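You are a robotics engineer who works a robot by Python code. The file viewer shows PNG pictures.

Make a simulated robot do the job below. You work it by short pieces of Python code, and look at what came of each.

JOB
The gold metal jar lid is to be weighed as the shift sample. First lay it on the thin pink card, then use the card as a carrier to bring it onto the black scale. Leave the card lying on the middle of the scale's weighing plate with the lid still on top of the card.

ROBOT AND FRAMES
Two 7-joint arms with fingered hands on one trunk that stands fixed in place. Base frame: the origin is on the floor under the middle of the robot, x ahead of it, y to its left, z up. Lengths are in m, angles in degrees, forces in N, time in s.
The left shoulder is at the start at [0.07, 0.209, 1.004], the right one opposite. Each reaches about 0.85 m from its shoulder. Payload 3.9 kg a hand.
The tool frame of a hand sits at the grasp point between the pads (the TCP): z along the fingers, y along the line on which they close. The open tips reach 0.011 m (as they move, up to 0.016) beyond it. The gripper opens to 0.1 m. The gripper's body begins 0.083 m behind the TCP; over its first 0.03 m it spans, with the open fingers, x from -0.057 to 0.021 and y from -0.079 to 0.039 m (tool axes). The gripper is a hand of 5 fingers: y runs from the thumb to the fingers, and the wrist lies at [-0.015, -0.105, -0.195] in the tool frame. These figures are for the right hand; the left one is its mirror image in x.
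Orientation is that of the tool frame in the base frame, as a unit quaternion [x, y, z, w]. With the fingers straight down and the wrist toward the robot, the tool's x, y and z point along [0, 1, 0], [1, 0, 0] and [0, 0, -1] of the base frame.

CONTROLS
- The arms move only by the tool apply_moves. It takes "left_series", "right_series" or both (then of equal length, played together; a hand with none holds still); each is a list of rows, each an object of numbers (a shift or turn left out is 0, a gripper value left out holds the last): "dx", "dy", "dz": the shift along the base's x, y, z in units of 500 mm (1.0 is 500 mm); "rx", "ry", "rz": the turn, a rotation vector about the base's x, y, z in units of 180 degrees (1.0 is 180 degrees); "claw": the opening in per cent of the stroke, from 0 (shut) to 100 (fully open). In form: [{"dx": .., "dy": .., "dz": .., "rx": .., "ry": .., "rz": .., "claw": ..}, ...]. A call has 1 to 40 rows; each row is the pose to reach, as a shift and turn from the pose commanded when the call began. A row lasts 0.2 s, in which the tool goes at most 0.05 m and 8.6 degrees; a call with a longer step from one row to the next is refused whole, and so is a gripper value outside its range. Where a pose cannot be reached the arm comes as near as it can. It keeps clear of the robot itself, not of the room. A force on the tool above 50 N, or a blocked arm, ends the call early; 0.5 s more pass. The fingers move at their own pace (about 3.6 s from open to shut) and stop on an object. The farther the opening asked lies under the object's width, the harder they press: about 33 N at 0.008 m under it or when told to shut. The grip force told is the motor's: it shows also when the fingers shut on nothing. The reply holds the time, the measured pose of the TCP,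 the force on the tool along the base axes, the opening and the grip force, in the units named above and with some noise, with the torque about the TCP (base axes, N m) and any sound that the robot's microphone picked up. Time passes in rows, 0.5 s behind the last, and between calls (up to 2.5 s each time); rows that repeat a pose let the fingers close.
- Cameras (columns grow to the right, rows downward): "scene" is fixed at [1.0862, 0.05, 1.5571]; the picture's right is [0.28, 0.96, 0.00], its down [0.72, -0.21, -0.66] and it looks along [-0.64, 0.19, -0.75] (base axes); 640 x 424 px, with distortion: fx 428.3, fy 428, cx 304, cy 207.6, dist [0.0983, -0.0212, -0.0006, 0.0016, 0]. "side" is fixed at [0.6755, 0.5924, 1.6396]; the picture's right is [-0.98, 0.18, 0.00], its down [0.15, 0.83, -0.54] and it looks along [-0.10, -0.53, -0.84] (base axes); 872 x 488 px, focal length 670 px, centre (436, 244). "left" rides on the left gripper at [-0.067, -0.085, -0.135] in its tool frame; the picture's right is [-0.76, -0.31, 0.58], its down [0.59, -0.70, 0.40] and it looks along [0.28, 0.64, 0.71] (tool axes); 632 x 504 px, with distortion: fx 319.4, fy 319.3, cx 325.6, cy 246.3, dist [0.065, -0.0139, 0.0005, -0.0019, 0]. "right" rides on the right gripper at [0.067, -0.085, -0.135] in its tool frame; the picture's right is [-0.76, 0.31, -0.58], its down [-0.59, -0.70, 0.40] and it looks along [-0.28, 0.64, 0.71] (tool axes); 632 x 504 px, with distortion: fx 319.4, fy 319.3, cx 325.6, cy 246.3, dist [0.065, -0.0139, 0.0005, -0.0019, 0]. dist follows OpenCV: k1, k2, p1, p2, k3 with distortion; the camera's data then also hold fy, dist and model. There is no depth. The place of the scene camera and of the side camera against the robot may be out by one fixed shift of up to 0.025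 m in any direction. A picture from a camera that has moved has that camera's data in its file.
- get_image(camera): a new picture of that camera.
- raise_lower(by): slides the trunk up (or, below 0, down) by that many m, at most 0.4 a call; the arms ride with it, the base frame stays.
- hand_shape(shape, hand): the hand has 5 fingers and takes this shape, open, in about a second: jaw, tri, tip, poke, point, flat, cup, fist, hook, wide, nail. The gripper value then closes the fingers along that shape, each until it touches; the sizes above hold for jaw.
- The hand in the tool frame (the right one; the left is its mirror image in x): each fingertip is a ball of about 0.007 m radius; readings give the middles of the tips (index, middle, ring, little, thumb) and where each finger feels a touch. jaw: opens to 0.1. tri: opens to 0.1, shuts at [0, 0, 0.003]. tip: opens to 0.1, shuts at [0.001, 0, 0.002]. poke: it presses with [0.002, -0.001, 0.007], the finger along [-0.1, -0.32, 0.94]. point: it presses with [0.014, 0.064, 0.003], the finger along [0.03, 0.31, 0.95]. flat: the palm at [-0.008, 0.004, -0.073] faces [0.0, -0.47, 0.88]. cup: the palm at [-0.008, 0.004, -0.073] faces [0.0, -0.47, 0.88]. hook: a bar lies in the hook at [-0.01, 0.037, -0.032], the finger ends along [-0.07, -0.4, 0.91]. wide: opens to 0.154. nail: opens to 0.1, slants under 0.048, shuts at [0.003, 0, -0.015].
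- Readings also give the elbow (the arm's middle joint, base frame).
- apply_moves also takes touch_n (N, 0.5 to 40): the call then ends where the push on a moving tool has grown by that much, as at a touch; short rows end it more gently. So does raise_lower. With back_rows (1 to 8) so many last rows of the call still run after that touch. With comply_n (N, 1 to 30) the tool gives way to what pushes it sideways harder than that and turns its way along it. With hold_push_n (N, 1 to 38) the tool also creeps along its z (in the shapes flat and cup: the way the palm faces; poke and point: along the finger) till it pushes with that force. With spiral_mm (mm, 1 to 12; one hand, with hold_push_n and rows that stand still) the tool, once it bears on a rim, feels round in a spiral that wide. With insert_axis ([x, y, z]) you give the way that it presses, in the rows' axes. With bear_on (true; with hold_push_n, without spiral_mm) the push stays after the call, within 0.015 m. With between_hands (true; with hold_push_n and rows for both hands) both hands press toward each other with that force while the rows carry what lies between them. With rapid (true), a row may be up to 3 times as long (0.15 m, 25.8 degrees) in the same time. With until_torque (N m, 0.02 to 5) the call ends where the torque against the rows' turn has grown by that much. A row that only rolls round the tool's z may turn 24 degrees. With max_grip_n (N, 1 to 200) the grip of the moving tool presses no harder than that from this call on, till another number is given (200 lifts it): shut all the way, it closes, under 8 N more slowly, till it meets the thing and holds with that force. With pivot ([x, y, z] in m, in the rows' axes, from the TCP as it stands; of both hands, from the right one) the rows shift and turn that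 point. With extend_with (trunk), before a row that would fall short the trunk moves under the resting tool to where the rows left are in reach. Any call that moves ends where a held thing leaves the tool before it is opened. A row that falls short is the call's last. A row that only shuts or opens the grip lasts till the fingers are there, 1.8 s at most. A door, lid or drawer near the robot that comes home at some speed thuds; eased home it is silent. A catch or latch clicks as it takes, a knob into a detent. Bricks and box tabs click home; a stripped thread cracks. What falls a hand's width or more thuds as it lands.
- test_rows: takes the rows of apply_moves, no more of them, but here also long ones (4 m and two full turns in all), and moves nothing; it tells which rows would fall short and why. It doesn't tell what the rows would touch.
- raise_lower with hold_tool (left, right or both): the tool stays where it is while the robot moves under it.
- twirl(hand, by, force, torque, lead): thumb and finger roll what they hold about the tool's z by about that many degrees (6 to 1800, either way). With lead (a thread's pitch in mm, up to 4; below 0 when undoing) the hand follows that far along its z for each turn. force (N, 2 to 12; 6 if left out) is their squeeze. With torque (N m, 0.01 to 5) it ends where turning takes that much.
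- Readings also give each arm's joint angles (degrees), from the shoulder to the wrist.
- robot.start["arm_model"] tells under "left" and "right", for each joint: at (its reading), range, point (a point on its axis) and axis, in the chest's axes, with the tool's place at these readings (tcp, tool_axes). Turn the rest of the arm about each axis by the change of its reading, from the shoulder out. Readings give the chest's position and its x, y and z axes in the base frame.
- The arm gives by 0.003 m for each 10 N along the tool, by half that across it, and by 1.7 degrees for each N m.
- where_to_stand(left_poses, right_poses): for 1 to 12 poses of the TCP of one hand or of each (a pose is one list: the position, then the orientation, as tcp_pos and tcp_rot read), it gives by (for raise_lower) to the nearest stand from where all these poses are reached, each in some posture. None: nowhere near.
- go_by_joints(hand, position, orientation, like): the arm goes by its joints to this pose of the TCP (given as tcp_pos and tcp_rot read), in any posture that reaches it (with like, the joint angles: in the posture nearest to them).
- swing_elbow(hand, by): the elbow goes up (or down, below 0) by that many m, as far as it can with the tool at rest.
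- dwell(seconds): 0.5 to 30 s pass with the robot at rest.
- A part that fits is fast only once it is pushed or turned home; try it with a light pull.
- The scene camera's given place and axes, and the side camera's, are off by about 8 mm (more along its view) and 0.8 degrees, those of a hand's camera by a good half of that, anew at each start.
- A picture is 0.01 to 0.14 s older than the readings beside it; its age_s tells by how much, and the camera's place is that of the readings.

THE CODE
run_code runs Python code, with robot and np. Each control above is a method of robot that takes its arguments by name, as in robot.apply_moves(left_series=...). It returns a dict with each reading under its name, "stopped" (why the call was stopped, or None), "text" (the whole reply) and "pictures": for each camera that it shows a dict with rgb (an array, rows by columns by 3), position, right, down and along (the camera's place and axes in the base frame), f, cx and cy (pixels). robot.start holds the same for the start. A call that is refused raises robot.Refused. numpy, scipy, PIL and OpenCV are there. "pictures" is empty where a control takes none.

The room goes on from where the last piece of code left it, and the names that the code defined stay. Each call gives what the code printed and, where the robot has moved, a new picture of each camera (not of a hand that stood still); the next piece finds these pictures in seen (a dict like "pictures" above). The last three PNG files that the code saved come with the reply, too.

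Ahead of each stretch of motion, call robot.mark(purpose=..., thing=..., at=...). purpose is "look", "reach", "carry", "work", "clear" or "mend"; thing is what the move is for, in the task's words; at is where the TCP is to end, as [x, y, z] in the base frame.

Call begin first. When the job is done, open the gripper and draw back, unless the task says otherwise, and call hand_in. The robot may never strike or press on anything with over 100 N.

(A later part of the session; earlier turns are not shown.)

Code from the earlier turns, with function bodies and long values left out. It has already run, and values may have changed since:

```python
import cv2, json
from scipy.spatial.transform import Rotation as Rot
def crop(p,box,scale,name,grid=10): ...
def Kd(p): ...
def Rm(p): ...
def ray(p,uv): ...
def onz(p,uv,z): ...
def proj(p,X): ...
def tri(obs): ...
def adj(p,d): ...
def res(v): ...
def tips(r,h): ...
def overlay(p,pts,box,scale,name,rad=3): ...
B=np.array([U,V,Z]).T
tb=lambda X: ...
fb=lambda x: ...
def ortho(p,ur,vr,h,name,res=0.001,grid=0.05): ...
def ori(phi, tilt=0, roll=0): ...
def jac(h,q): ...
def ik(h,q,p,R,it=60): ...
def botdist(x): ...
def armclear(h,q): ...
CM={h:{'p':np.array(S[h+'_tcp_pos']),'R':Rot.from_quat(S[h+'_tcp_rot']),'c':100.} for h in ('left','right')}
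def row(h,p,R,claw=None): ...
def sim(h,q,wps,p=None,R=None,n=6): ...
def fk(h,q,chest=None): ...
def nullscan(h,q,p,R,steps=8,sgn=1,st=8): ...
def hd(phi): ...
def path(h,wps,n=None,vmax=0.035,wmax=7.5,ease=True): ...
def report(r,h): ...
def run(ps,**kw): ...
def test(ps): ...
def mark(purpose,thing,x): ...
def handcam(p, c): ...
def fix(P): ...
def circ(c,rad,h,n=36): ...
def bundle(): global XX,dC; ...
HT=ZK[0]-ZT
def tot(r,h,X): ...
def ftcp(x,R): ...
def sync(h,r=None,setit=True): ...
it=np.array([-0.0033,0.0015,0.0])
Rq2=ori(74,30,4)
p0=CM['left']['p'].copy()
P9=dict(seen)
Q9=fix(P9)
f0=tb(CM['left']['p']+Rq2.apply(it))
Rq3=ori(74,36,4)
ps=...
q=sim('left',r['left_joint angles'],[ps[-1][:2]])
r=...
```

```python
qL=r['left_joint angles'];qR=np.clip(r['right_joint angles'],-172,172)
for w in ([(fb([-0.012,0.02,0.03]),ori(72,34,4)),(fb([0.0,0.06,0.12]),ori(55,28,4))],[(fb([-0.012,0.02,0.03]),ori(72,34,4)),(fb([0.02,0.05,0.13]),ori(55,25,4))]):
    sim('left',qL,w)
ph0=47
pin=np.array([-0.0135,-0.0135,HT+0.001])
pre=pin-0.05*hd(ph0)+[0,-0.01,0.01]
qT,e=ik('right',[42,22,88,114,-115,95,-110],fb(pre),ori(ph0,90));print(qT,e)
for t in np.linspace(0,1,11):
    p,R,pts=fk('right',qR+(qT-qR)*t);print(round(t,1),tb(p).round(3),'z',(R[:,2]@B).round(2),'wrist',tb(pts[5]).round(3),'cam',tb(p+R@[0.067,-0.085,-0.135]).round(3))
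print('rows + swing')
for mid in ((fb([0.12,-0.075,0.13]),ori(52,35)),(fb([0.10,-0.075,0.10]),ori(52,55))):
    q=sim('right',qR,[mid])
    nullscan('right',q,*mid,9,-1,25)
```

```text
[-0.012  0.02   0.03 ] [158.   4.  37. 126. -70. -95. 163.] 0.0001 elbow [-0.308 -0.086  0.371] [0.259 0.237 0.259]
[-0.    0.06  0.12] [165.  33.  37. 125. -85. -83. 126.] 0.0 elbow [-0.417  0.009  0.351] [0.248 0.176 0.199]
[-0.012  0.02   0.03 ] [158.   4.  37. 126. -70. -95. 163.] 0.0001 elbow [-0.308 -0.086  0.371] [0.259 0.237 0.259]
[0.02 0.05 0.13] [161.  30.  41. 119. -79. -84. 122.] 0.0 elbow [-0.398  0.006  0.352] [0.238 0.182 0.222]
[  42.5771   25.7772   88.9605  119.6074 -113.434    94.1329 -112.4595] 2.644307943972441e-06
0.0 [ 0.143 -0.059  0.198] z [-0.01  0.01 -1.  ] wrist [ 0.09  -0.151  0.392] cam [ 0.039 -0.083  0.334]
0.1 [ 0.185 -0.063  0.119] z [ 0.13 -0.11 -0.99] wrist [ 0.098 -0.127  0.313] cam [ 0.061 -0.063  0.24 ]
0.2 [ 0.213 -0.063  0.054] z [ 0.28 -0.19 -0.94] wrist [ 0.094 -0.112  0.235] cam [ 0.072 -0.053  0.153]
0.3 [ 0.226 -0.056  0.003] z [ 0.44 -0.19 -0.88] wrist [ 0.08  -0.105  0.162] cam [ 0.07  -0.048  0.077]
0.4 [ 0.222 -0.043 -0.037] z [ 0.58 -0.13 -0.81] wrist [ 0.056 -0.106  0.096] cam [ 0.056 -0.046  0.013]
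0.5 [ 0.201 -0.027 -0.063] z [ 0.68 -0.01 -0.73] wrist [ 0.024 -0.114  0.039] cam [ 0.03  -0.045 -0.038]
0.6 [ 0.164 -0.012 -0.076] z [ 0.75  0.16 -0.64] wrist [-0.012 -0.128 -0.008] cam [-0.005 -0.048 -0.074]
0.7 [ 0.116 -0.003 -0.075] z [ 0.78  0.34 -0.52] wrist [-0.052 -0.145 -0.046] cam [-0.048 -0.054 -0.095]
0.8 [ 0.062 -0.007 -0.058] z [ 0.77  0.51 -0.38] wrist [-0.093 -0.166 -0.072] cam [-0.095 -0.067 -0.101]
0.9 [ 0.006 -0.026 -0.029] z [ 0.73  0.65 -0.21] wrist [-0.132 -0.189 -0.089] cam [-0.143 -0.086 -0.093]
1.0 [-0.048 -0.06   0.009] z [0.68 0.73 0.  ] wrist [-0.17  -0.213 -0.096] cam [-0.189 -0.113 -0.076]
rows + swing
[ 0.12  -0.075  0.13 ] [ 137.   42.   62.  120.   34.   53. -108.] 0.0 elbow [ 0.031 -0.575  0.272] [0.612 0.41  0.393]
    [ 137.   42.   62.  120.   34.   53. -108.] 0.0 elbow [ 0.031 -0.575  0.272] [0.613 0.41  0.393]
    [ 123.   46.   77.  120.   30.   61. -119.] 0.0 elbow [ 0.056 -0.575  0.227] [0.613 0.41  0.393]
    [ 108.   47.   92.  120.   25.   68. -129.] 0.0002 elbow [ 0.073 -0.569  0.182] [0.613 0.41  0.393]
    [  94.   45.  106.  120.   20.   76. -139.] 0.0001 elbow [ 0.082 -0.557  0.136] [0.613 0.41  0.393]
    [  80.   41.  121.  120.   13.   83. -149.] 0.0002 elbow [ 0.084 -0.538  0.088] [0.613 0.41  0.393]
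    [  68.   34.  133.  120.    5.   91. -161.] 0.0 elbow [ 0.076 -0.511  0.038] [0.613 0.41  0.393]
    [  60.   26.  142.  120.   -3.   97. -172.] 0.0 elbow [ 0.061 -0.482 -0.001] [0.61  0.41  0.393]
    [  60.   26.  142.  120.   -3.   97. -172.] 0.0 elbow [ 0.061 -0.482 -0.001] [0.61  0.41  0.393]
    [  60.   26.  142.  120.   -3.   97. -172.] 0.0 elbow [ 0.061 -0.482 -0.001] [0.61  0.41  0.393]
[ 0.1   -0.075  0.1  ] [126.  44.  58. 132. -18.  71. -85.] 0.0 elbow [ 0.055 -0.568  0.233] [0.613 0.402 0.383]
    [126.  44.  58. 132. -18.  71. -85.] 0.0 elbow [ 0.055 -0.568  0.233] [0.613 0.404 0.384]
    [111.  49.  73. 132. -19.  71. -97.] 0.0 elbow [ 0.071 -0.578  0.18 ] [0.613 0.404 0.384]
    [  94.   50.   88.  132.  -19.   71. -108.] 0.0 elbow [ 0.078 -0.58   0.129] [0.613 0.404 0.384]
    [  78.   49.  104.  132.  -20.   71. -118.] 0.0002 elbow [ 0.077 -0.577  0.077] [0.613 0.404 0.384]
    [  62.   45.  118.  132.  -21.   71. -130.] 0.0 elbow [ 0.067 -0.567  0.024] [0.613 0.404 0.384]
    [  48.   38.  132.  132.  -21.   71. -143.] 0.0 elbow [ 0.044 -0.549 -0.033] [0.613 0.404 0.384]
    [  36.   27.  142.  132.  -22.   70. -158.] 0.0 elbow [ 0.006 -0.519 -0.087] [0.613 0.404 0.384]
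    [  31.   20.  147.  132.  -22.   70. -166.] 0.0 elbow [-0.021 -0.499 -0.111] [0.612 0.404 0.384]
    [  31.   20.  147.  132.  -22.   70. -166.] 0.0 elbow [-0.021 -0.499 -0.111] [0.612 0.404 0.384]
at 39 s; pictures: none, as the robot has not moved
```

```python
mid=(fb([0.10,-0.085,0.10]),ori(52,55),62)
wl=[(fb([-0.0125,0.0197,0.022]),ori(73,35,4)),(fb([0.02,0.045,0.14]),ori(55,25,4))]
q=sim('right',qR,[mid[:2]])
q,e=ik('right',[72,48,108,132,-20,71,-122],*mid[:2])
sim('right',q,[(fb(pre),ori(ph0,90)),(fb(pin),ori(ph0,90))],p=mid[0],R=mid[1])
sync('right')
ps={'left':path('left',wl,n=11),'right':path('right',[mid],n=11)}
test(ps)
for a,b in list(zip(ps['left'],ps['right']))[::2]:
    A=[a[0]+a[1].apply(x) for x in ([-0.067,-0.085,-0.135],[0.015,-0.105,-0.195],[0.015,-0.03,-0.11],[0,0,0])]
    Bp=[b[0]+b[1].apply(x) for x in ([0.067,-0.085,-0.135],[-0.015,-0.105,-0.195],[-0.015,-0.03,-0.11],[0,-0.055,0],[0.01,0.055,0])]
    D=np.linalg.norm(np.array(A)[:,None]-np.array(Bp)[None],axis=2);print(D.min().round(3),np.unravel_index(D.argmin(),D.shape))
```

```text
[ 0.1   -0.085  0.1  ] [126.  46.  58. 133. -18.  70. -86.] 0.0 elbow [ 0.054 -0.58   0.229] [0.613 0.408 0.39 ]
[-0.0476 -0.0601  0.0088] [  44.   26.   88.  120. -113.   95. -113.] 0.0 elbow [ 0.008 -0.5   -0.084] [0.612 0.316 0.29 ]
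[-0.0135 -0.0135 -0.0012] [  48.   21.   89.  108. -108.   93. -106.] 0.0002 elbow [ 0.014 -0.468 -0.073] [0.602 0.277 0.257]
every row is in reach cmd [ 0.1427 -0.0582  0.1978] spread [0.0002 0.0005 0.0003] mine [ 0.1423 -0.0586  0.1976] meas [ 0.1428 -0.0591  0.1979]
left hand would fall short: row 7, 8 (row 7: the arm would meet the other arm; short by 0.009 m and 1.0 degrees; another posture of the arm reaches the last pose; with extend_with the robot looks for a place from which the rows are in reach)
0.168 (np.int64(0), np.int64(3))
0.123 (np.int64(0), np.int64(3))
0.09 (np.int64(0), np.int64(3))
0.048 (np.int64(0), np.int64(0))
0.091 (np.int64(0), np.int64(2))
0.118 (np.int64(0), np.int64(2))
at 39 s; pictures: scene, side
```

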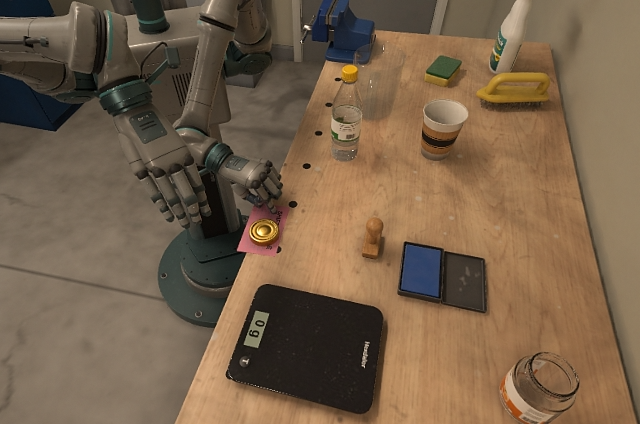

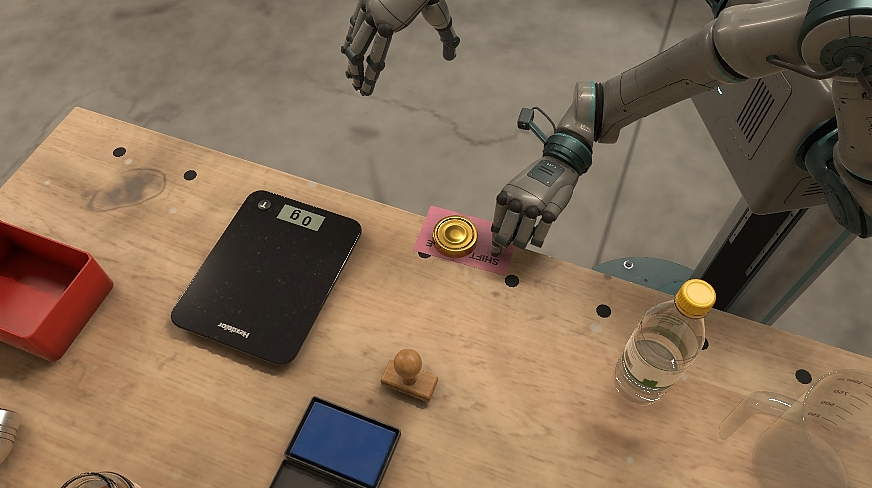

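```python
def hands_gap(psl,psr):
    out=[]
    for a,b in zip(psl,psr):
        A=[a[0]+a[1].apply(x) for x in ([-0.067,-0.085,-0.135],[0.015,-0.105,-0.195],[0.015,-0.03,-0.11],[0,0,0])]
        Bp=[b[0]+b[1].apply(x) for x in ([0.067,-0.085,-0.135],[-0.015,-0.105,-0.195],[-0.015,-0.03,-0.11],[0,-0.055,0],[0.01,0.055,0])]
        out.append(round(float(np.linalg.norm(np.array(A)[:,None]-np.array(Bp)[None],axis=2).min()),3))
    return out
mid=(fb([0.12,-0.115,0.07]),ori(60,55),62)
wl=[(fb([-0.0125,0.021,0.022]),ori(72,35,4)),(fb([-0.005,0.055,0.14]),ori(52,25,4))]
sim('left',qL,wl)
q=sim('right',qR,[mid[:2]]);nullscan('right',q,*mid[:2],6,-1,25)
ps={'left':path('left',wl,n=11),'right':path('right',[mid],n=11)}
test(ps);print(hands_gap(ps['left'],ps['right']))
print([np.round(tb(w[0]),3).tolist() for w in ps['left'][:4]])
```

```text
[-0.0125  0.021   0.022 ] [157.   2.  36. 126. -71. -95. 165.] 0.0 elbow [-0.3   -0.09   0.369] [0.259 0.238 0.259]
[-0.005  0.055  0.14 ] [167.  37.  39. 124. -80. -82. 117.] 0.0 elbow [-0.434  0.018  0.344] [0.251 0.178 0.201]
[ 0.12  -0.115  0.07 ] [109.  63.  67. 134. -25.  48. -85.] 0.0 elbow [ 0.052 -0.645  0.152] [0.613 0.434 0.416]
    [109.  63.  67. 134. -25.  48. -85.] 0.0 elbow [ 0.052 -0.645  0.152] [0.613 0.475 0.449]
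    [ 93.  65.  84. 134. -21.  47. -94.] 0.0001 elbow [ 0.053 -0.649  0.118] [0.613 0.475 0.449]
    [  77.   65.  100.  134.  -18.   46. -103.] 0.0001 elbow [ 0.051 -0.65   0.084] [0.613 0.475 0.449]
    [  61.   63.  116.  134.  -14.   46. -113.] 0.0001 elbow [ 0.045 -0.647  0.049] [0.613 0.475 0.449]
    [  47.   58.  131.  134.   -9.   46. -125.] 0.0002 elbow [ 0.036 -0.64   0.009] [0.613 0.475 0.449]
    [  35.   50.  143.  134.   -4.   47. -140.] 0.0 elbow [ 0.018 -0.624 -0.036] [0.613 0.475 0.449]
every row is in reach
[0.168, 0.149, 0.125, 0.109, 0.105, 0.069, 0.066, 0.101, 0.148, 0.179, 0.19]
[[-0.013, 0.02, 0.005], [-0.013, 0.02, 0.015], [-0.012, 0.022, 0.031], [-0.012, 0.024, 0.048]]
at 39 s; pictures: scene, side
```

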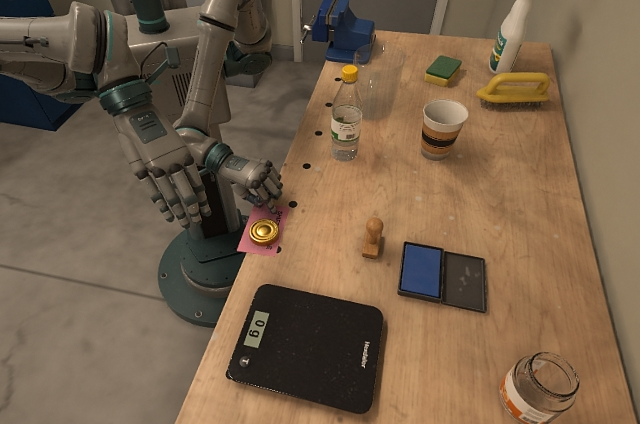

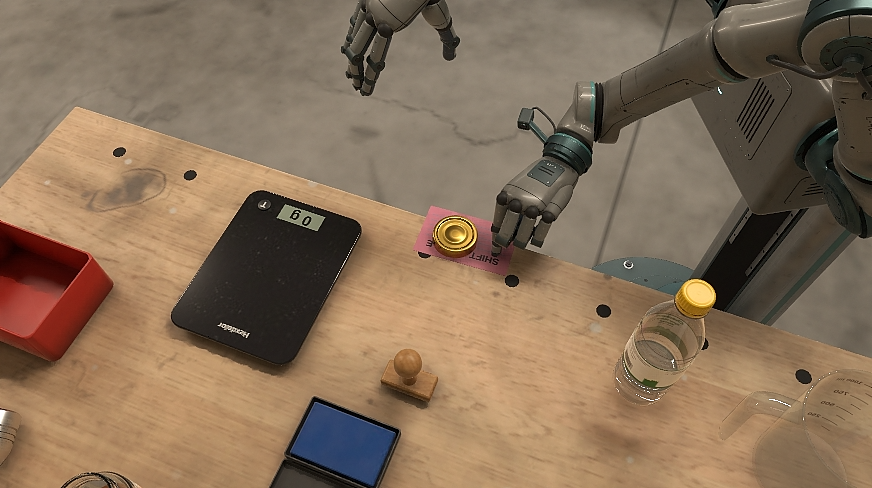

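```python
ps={'left':path('left',wl,n=12),'right':path('right',[(fb([0.145,-0.115,0.15]),ori(57,24),85),mid],n=12)}
gap=hands_gap(ps['left'],ps['right']);print(gap)
t=robot.test_rows(**{h+'_series':[row(h,*w) for w in ps[h]] for h in ps})['text'].split('\n')[0];print(t)
if min(gap)>0.08 and t.startswith('every'):
    mark('reach','thin pink card',pin)
    robot.hand_shape(shape='tri',hand='right')
    r=run(ps)
```

```text
[0.17, 0.156, 0.138, 0.126, 0.122, 0.11, 0.092, 0.098, 0.125, 0.159, 0.182, 0.19]
every row is in reach
stopped None | tcp [-0.0057  0.0536  0.1403] F [-1.2, -0.1, 0.6] w 0.0 gf 0.2
q [155.6, 44.6, 51.3, 124.0, -81.6, -94.9, 118.9] elbow [-0.4248  0.0557  0.3099] chest [0.0004, -0.0004, 0.9958]
clear [0.217 0.152 0.201]
tips tool [[-0.0027, 0.001, -0.0005], [0.0094, -0.0115, -0.0322], [0.023, -0.0175, -0.0404], [0.0335, -0.0157, -0.0484], [-0.007, -0.004, -0.039]]
[[-0.0031  0.0525  0.141 ]
 [-0.0265  0.0395  0.1652]
 [-0.0424  0.0406  0.1711]
 [-0.0513  0.0453  0.1799]
 [-0.0107  0.032   0.1734]]
left joints allow a turn about the tool's z of : [320.0, -90.0]
right joints allow a turn about the tool's z of : [320.0, -340.0]
stopped None | tcp [ 0.1206 -0.1143  0.0703] F [-0.7, -0.5, -0.4] w 0.0639 gf 0.0
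q [105.1, 63.8, 71.1, 133.8, -23.8, 48.0, -87.8] elbow [ 0.0488 -0.6482  0.1413] chest [0.0004, -0.0004, 0.9958]
clear [0.612 0.474 0.448]
tips tool [[0.0083, 0.0377, 0.0037], [-0.009, 0.0379, 0.0049], [-0.0229, -0.017, -0.041], [-0.0337, -0.0166, -0.0492], [0.0002, -0.0388, 0.0034]]
[[ 0.1258 -0.0887  0.099 ]
 [ 0.1413 -0.0964  0.0985]
 [ 0.1188 -0.1633  0.08  ]
 [ 0.1249 -0.1743  0.0851]
 [ 0.1107 -0.1312  0.0366]]
left joints allow a turn about the tool's z of : [320.0, -90.0]
right joints allow a turn about the tool's z of : [320.0, -340.0]
at 43 s; pictures: scene, right, left, side
```

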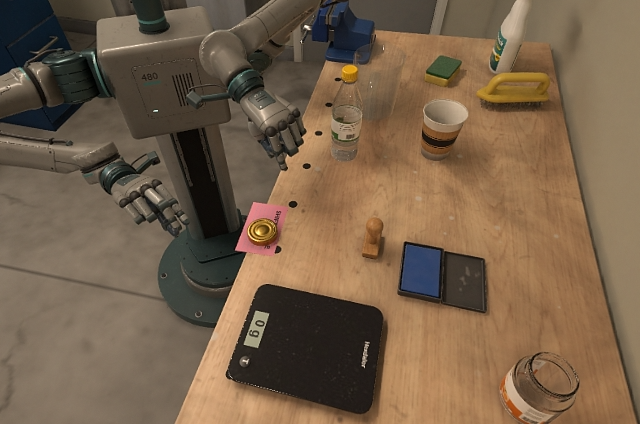

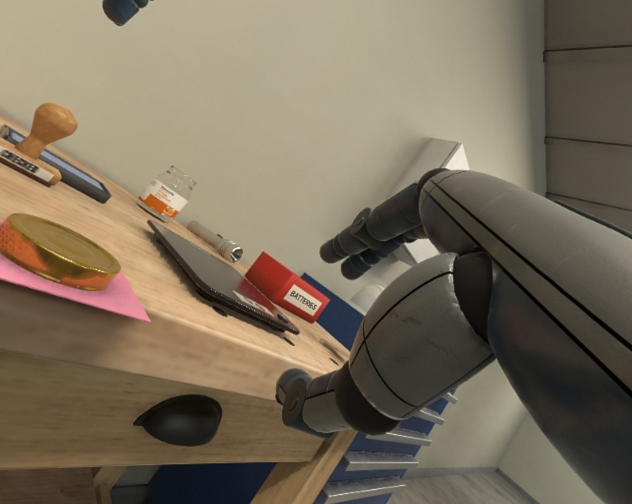

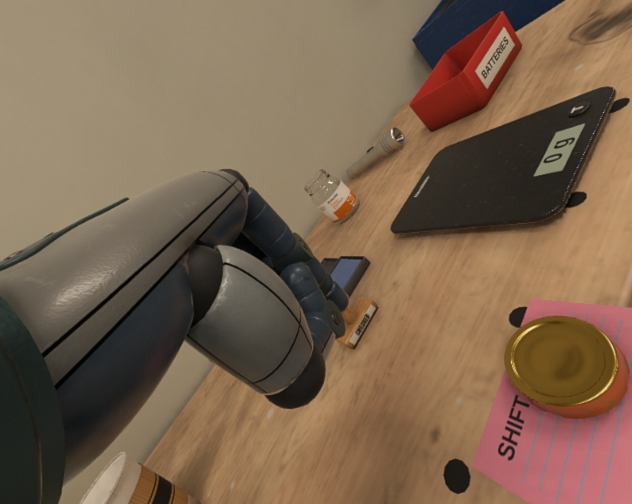

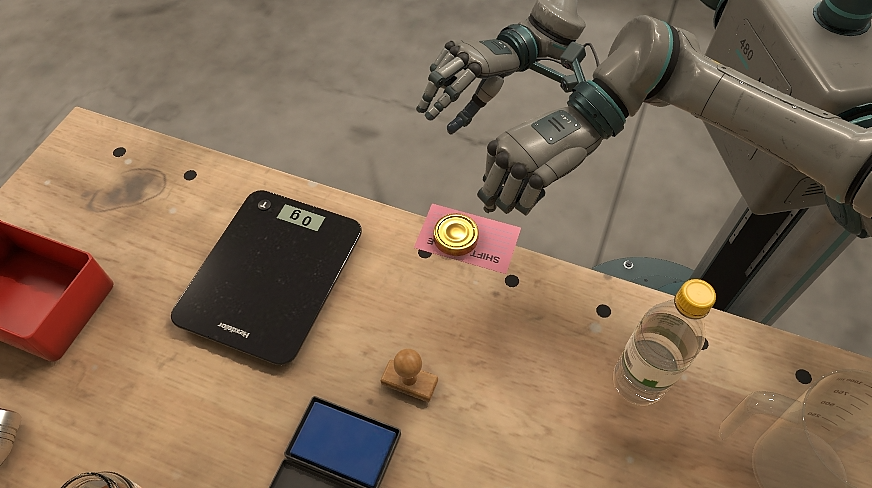

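```python
P10=dict(seen);Q10=fix(P10);r10=r
def pinkmask(im):
    im=im.astype(float);R_,G_,B_=im[...,0],im[...,1],im[...,2]
    return ((B_-G_)/(R_+1)>-0.04)&((R_-G_)/(R_+1)>0.24)&(R_>60)
def cardfit(p,h,ur,vr,res=0.0003):
    us=np.arange(*ur,res);vs=np.arange(*vr,res);uu,vv=np.meshgrid(us,vs)
    uv=proj(p,fb(np.c_[uu.ravel(),vv.ravel(),np.full(uu.size,h)])).astype(np.float32).reshape(*uu.shape,2)
    im=cv2.remap(p['rgb'],uv[...,0],uv[...,1],cv2.INTER_LINEAR)
    m=cv2.morphologyEx(pinkmask(im).astype(np.uint8),cv2.MORPH_OPEN,np.ones((7,7),np.uint8))
    pts=np.c_[uu[m>0],vv[m>0]].astype(np.float32)*1000
    rc=cv2.minAreaRect(pts);print('centre',np.round(rc[0],1),'size',np.round(rc[1],1),'ang',round(rc[2],1),cv2.boxPoints(rc).round(1).tolist());return rc
for c in ('side','scene'): cardfit(Q10[c],HT,(-0.06,0.14),(-0.05,0.09))
ortho(Q10['side'],(-0.06,0.14),(-0.05,0.09),HT,'a.png',res=0.0002,grid=0.01)
crop(P10['right'],(0,170,360,460),3,'b.png')
qR=r['right_joint angles']
print('direct');q=sim('right',qR,[(fb(pre),ori(ph0,90)),(fb(pin),ori(ph0,90)),(fb(pin+[0,0,0.035]),ori(ph0,90)),(fb([0.205,0,0.035]),ori(97,90)),(fb([0.205,0,0.017]),ori(97,90))])
print('swing');q,e=ik('right',[70,64,107,134,-16,46,-108],*mid[:2]);print(tb(fk('right',q)[2][3]))
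q=sim('right',q,[(fb(pre),ori(ph0,90)),(fb(pin),ori(ph0,90)),(fb(pin+[0,0,0.035]),ori(ph0,90)),(fb([0.205,0,0.035]),ori(97,90)),(fb([0.205,0,0.017]),ori(97,90))])
```

```text
centre [33.4 10.9] size [127.9  77.8] ang 3.3 [[-32.70000076293945, 46.099998474121094], [-28.200000762939453, -31.600000381469727], [99.4000015258789, -24.299999237060547], [95.0, 53.400001525878906]]
centre [34.8 11.3] size [129.   78.4] ang 2.7 [[-31.5, 47.400001525878906], [-27.700000762939453, -31.0], [101.0999984741211, -24.799999237060547], [97.4000015258789, 53.5]]
direct
[-0.0476 -0.0601  0.0088] [  64.   22.   71.  120. -112.  118. -121.] 0.0 elbow [ 0.05  -0.457 -0.016] [0.601 0.316 0.29 ]
[-0.0135 -0.0135 -0.0012] [  68.   17.   71.  108. -104.  115. -111.] 0.0 elbow [ 0.049 -0.428  0.   ] [0.584 0.277 0.257]
[-0.0135 -0.0135  0.0338] [  72.   19.   73.  113. -100.  114. -113.] 0.0001 elbow [ 0.057 -0.43   0.017] [0.585 0.277 0.257]
[0.205 0.    0.035] [  92.   19.   47.   56. -119.   94.    3.] 0.0001 elbow [ 0.073 -0.428  0.102] [0.589 0.312 0.292]
[0.205 0.    0.017] [  89.   17.   47.   53. -120.   95.    3.] 0.0 elbow [ 0.07  -0.422  0.088] [0.585 0.534 0.506]
swing
[ 0.048  -0.6492  0.0695]
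[-0.0476 -0.0601  0.0088] [  37.   26.   94.  120. -114.   88. -110.] 0.0 elbow [-0.012 -0.512 -0.104] [0.612 0.316 0.29 ]
[-0.0135 -0.0135 -0.0012] [  42.   21.   95.  108. -110.   86. -104.] 0.0002 elbow [-0.005 -0.478 -0.094] [0.605 0.277 0.257]
[-0.0135 -0.0135  0.0338] [  43.   21.   97.  113. -105.   84. -107.] 0.0001 elbow [ 0.002 -0.475 -0.087] [0.604 0.277 0.257]
[0.205 0.    0.035] [  79.   25.   75.   56. -139.   79.   12.] 0.0001 elbow [ 0.074 -0.457  0.054] [0.603 0.312 0.292]
[0.205 0.    0.017] [  77.   24.   75.   53. -140.   82.   11.] 0.0 elbow [ 0.071 -0.45   0.044] [0.6   0.534 0.506]
at 43 s; pictures: a.png, b.png
```

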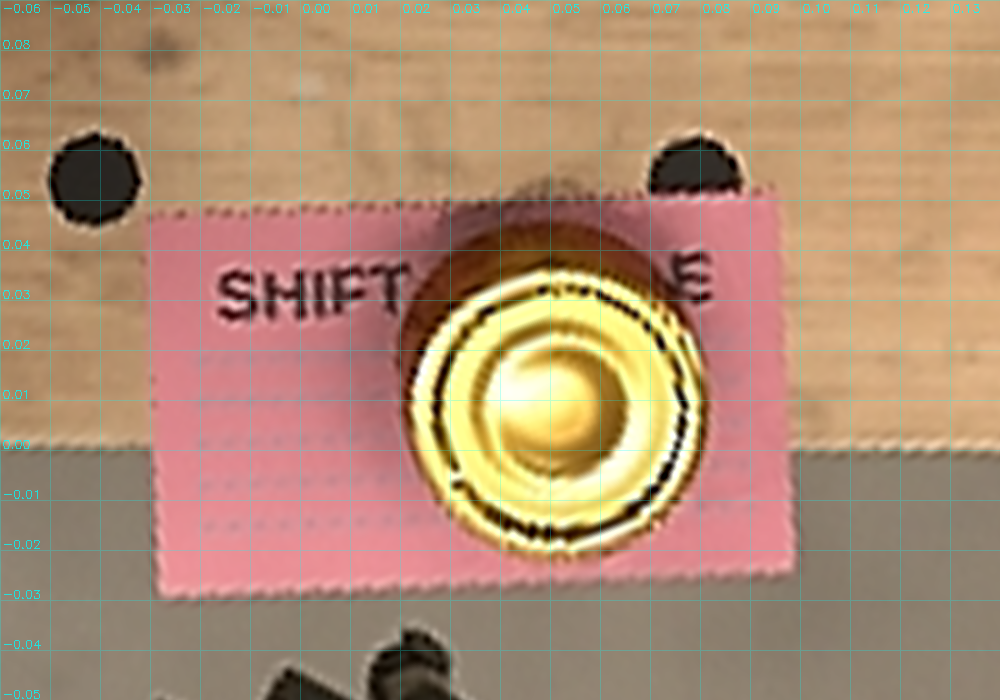

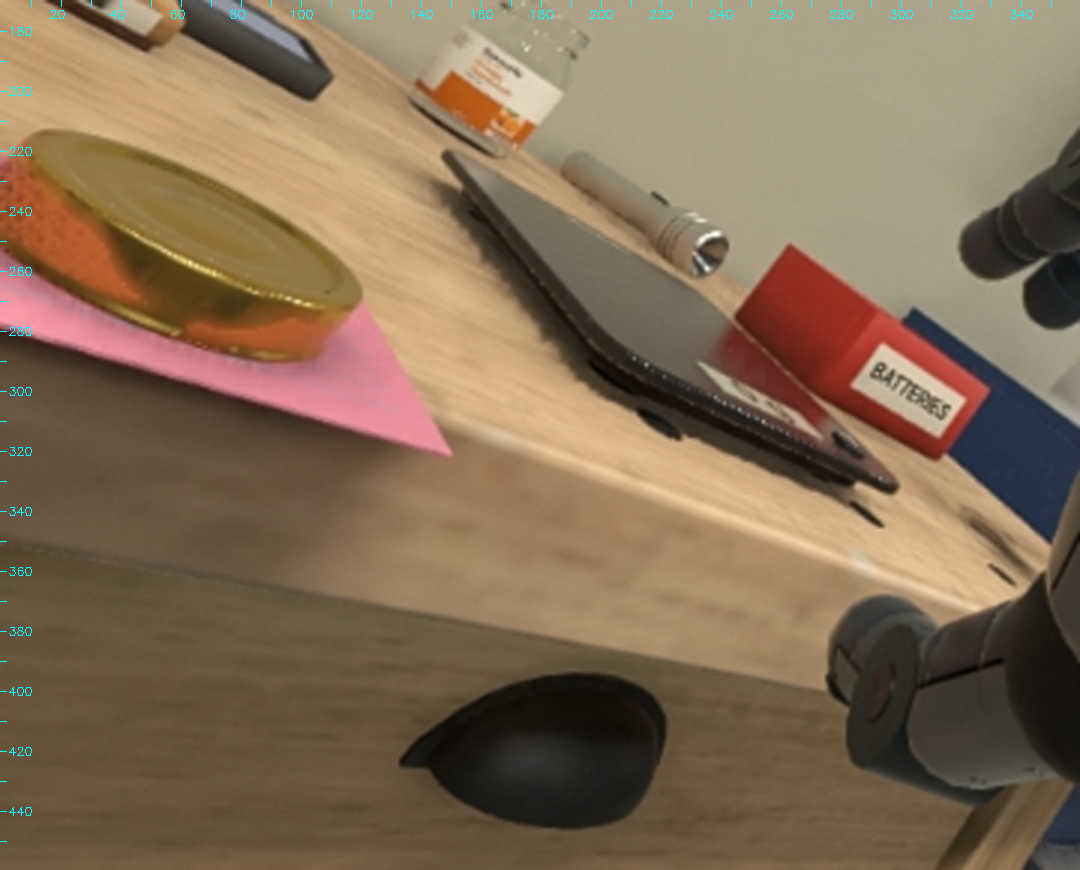

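```python
ph0=47
pinch=np.array([-0.015,-0.0158,HT+0.001]);pin=pinch-0.0035*hd(ph0)
pre=pin-0.045*hd(ph0)
wps=[(fb([0.0,-0.088,0.022]),ori(51,80),42),(fb(pre),ori(ph0,90),30)]
ps={'right':path('right',wps,vmax=0.025,wmax=6)}
print([np.round(tb(w[0]),3).tolist() for w in ps['right']])
t=robot.test_rows(right_series=[row('right',*w) for w in ps['right']+[(fb(pin),ori(ph0,90)),(fb(pin+[0,0,0.035]),ori(ph0,90)),(fb([0.205,0,0.035]),ori(97,90)),(fb([0.205,0,0.017]),ori(97,90))]])['text'].split('\n')[0];print(t)
if t.startswith('every'):
    mark('reach','thin pink card',pin)
    r=run(ps)
```

```text
[[0.115, -0.115, 0.068], [0.101, -0.115, 0.063], [0.08, -0.113, 0.055], [0.058, -0.11, 0.047], [0.037, -0.104, 0.038], [0.017, -0.097, 0.03], [-0.001, -0.087, 0.022], [-0.019, -0.076, 0.013], [-0.035, -0.063, 0.005], [-0.045, -0.054, 0.0], [-0.048, -0.051, -0.001]]
every row is in reach
stopped None | tcp [-0.0481 -0.0506 -0.0033] F [0.7, -0.5, -0.5] w 0.0291 gf 0.0
q [61.7, 21.3, 72.2, 116.6, -112.1, 115.8, -118.3] elbow [ 0.0436 -0.4548 -0.0273] chest [0.0003, -0.0004, 0.9955]
clear [0.599 0.307 0.282]
tips tool [[0.0079, 0.0224, 0.0037], [-0.0092, 0.0226, 0.0037], [-0.0246, -0.0169, -0.0404], [-0.0341, -0.0168, -0.0493], [-0.0003, -0.0233, 0.0026]]
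[[-0.0513 -0.0424  0.0191]
 [-0.0388 -0.0541  0.0193]
 [-0.0577 -0.0969 -0.0201]
 [-0.0568 -0.1099 -0.0199]
 [-0.0462 -0.0489 -0.0266]]
right joints allow a turn about the tool's z of : [240.0, -150.0]
at 45 s; pictures: scene, right, side
```

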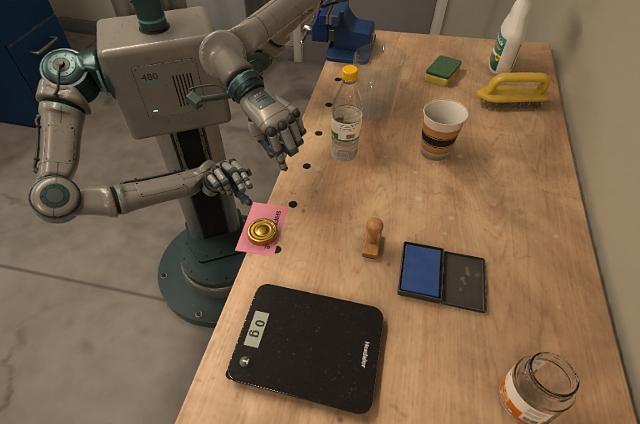

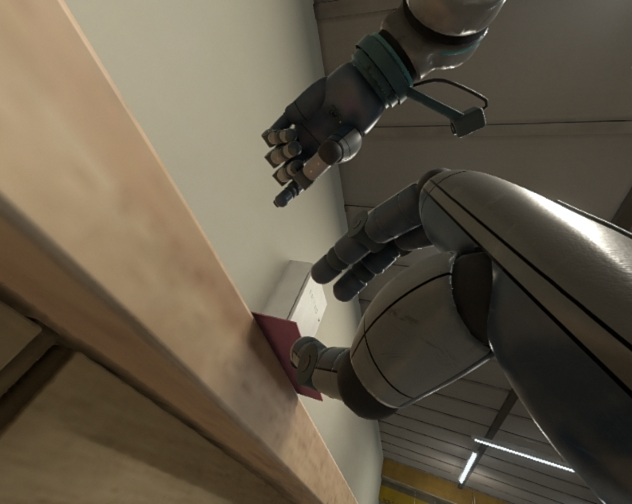

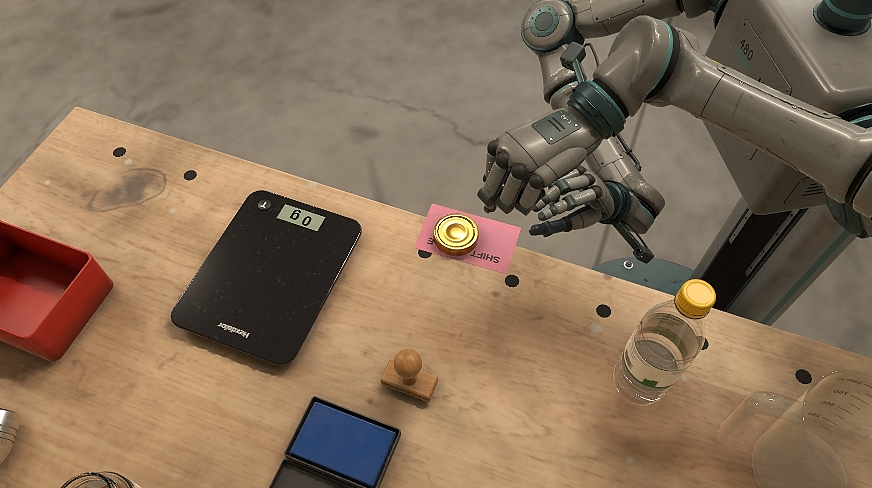

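```python
P11=dict(seen);Q11=fix(P11);r11=r
cor=[fb([-0.028,-0.0298,HT]),fb([0.0992,-0.0243,HT]),fb([-0.0293,0,HT])]
overlay(Q11['right'],cor+list(tips(r,'right'))+[fb(pinch)],(230,230,430,430),5,'a.png',3)
overlay(Q11['side'],cor+list(tips(r,'right'))+[fb(pinch)],(480,150,670,280),5,'b.png',3)
overlay(Q11['scene'],cor+list(tips(r,'right'))+[fb(pinch)],(180,140,300,260),8,'c.png',3)
print(np.degrees((Rot.from_quat(r['right_tcp_rot'])*ori(ph0,90).inv()).as_rotvec()))
```

```text
[-0.0803  0.1624  0.0411]
at 45 s; pictures: a.png, b.png, c.png
```

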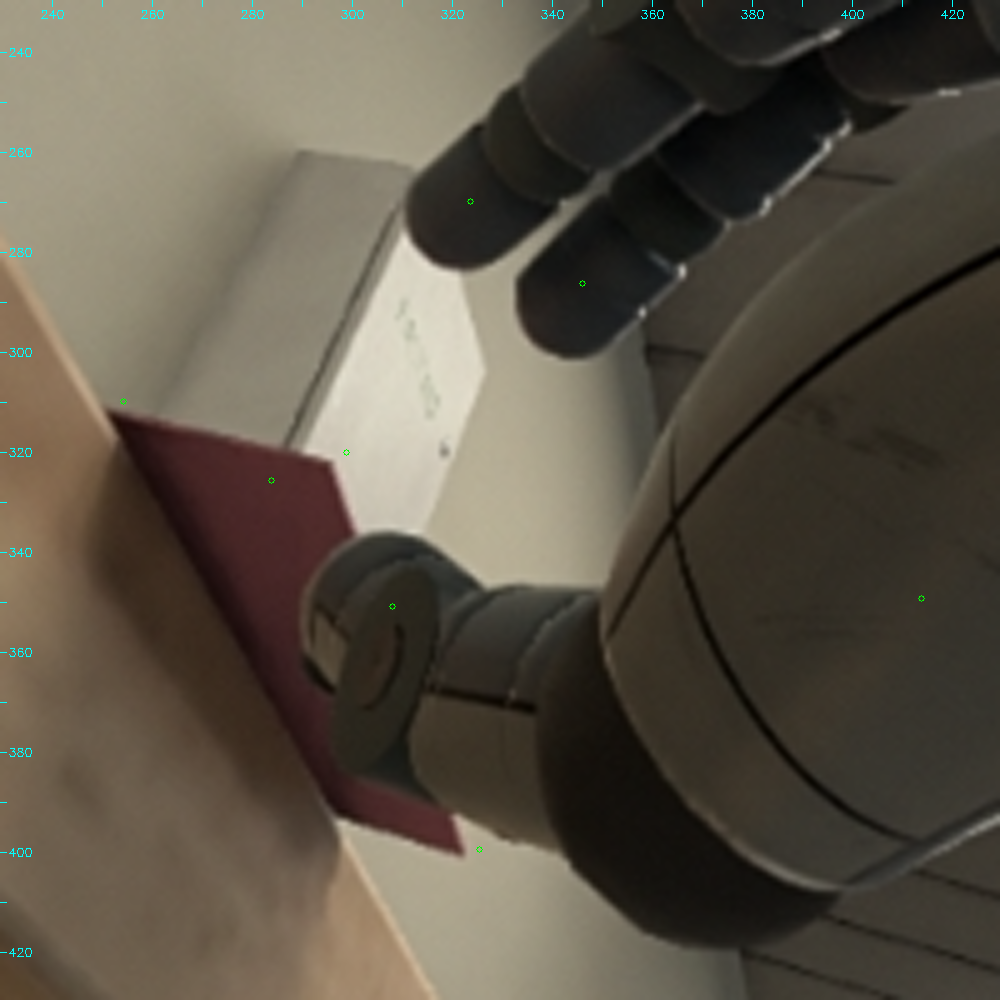

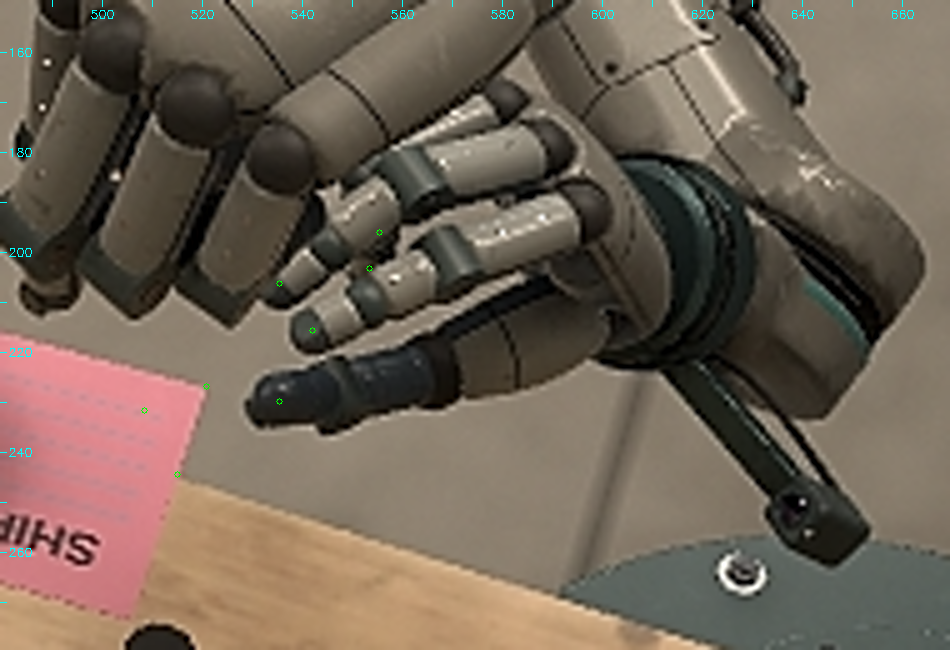

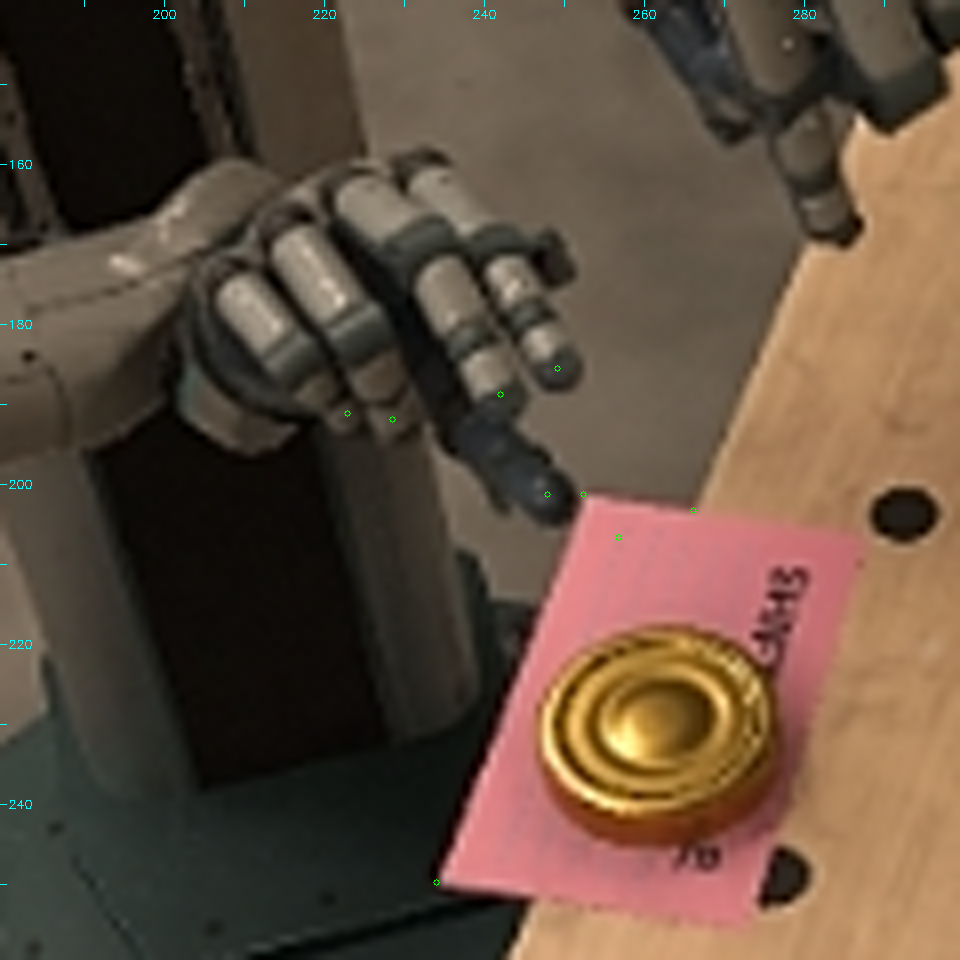

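```python
R0=ori(ph0,90)
ps=path('right',[(fb(pin+[0,0,0.0005]),R0,16)],vmax=0.012)
r=run({'right':ps})
Qx=fix({c:robot.get_image(camera=c)['pictures'][c] for c in ('side','right','scene')})
overlay(Qx['right'],cor+list(tips(r,'right'))+[fb(pinch)],(230,230,430,430),5,'a.png',3)
overlay(Qx['side'],cor+list(tips(r,'right'))+[fb(pinch)],(460,180,580,280),8,'b.png',3)
overlay(Qx['scene'],cor+list(tips(r,'right'))+[fb(pinch)],(200,150,300,260),8,'c.png',3)
```

```text
stopped None | tcp [-0.0162 -0.0199 -0.0009] F [1.0, -0.7, 0.5] w 0.015 gf 0.1
q [66.5, 18.9, 72.6, 109.9, -104.9, 113.1, -111.3] elbow [ 0.0472 -0.4362 -0.0069] chest [0.0004, -0.0003, 0.9955]
clear [0.59  0.283 0.262]
tips tool [[0.0083, 0.0152, 0.004], [-0.009, 0.0137, 0.0035], [-0.0228, -0.0165, -0.0413], [-0.0326, -0.0153, -0.0491], [-0.0001, -0.0127, 0.0019]]
[[-0.0196 -0.0112  0.0143]
 [-0.0072 -0.0234  0.0128]
 [-0.0275 -0.0657 -0.0173]
 [-0.0256 -0.0781 -0.016 ]
 [-0.0149 -0.0186 -0.0136]]
right joints allow a turn about the tool's z of : [210.0, -150.0]
at 47 s; pictures: scene, right, side, a.png, b.png, c.png
```

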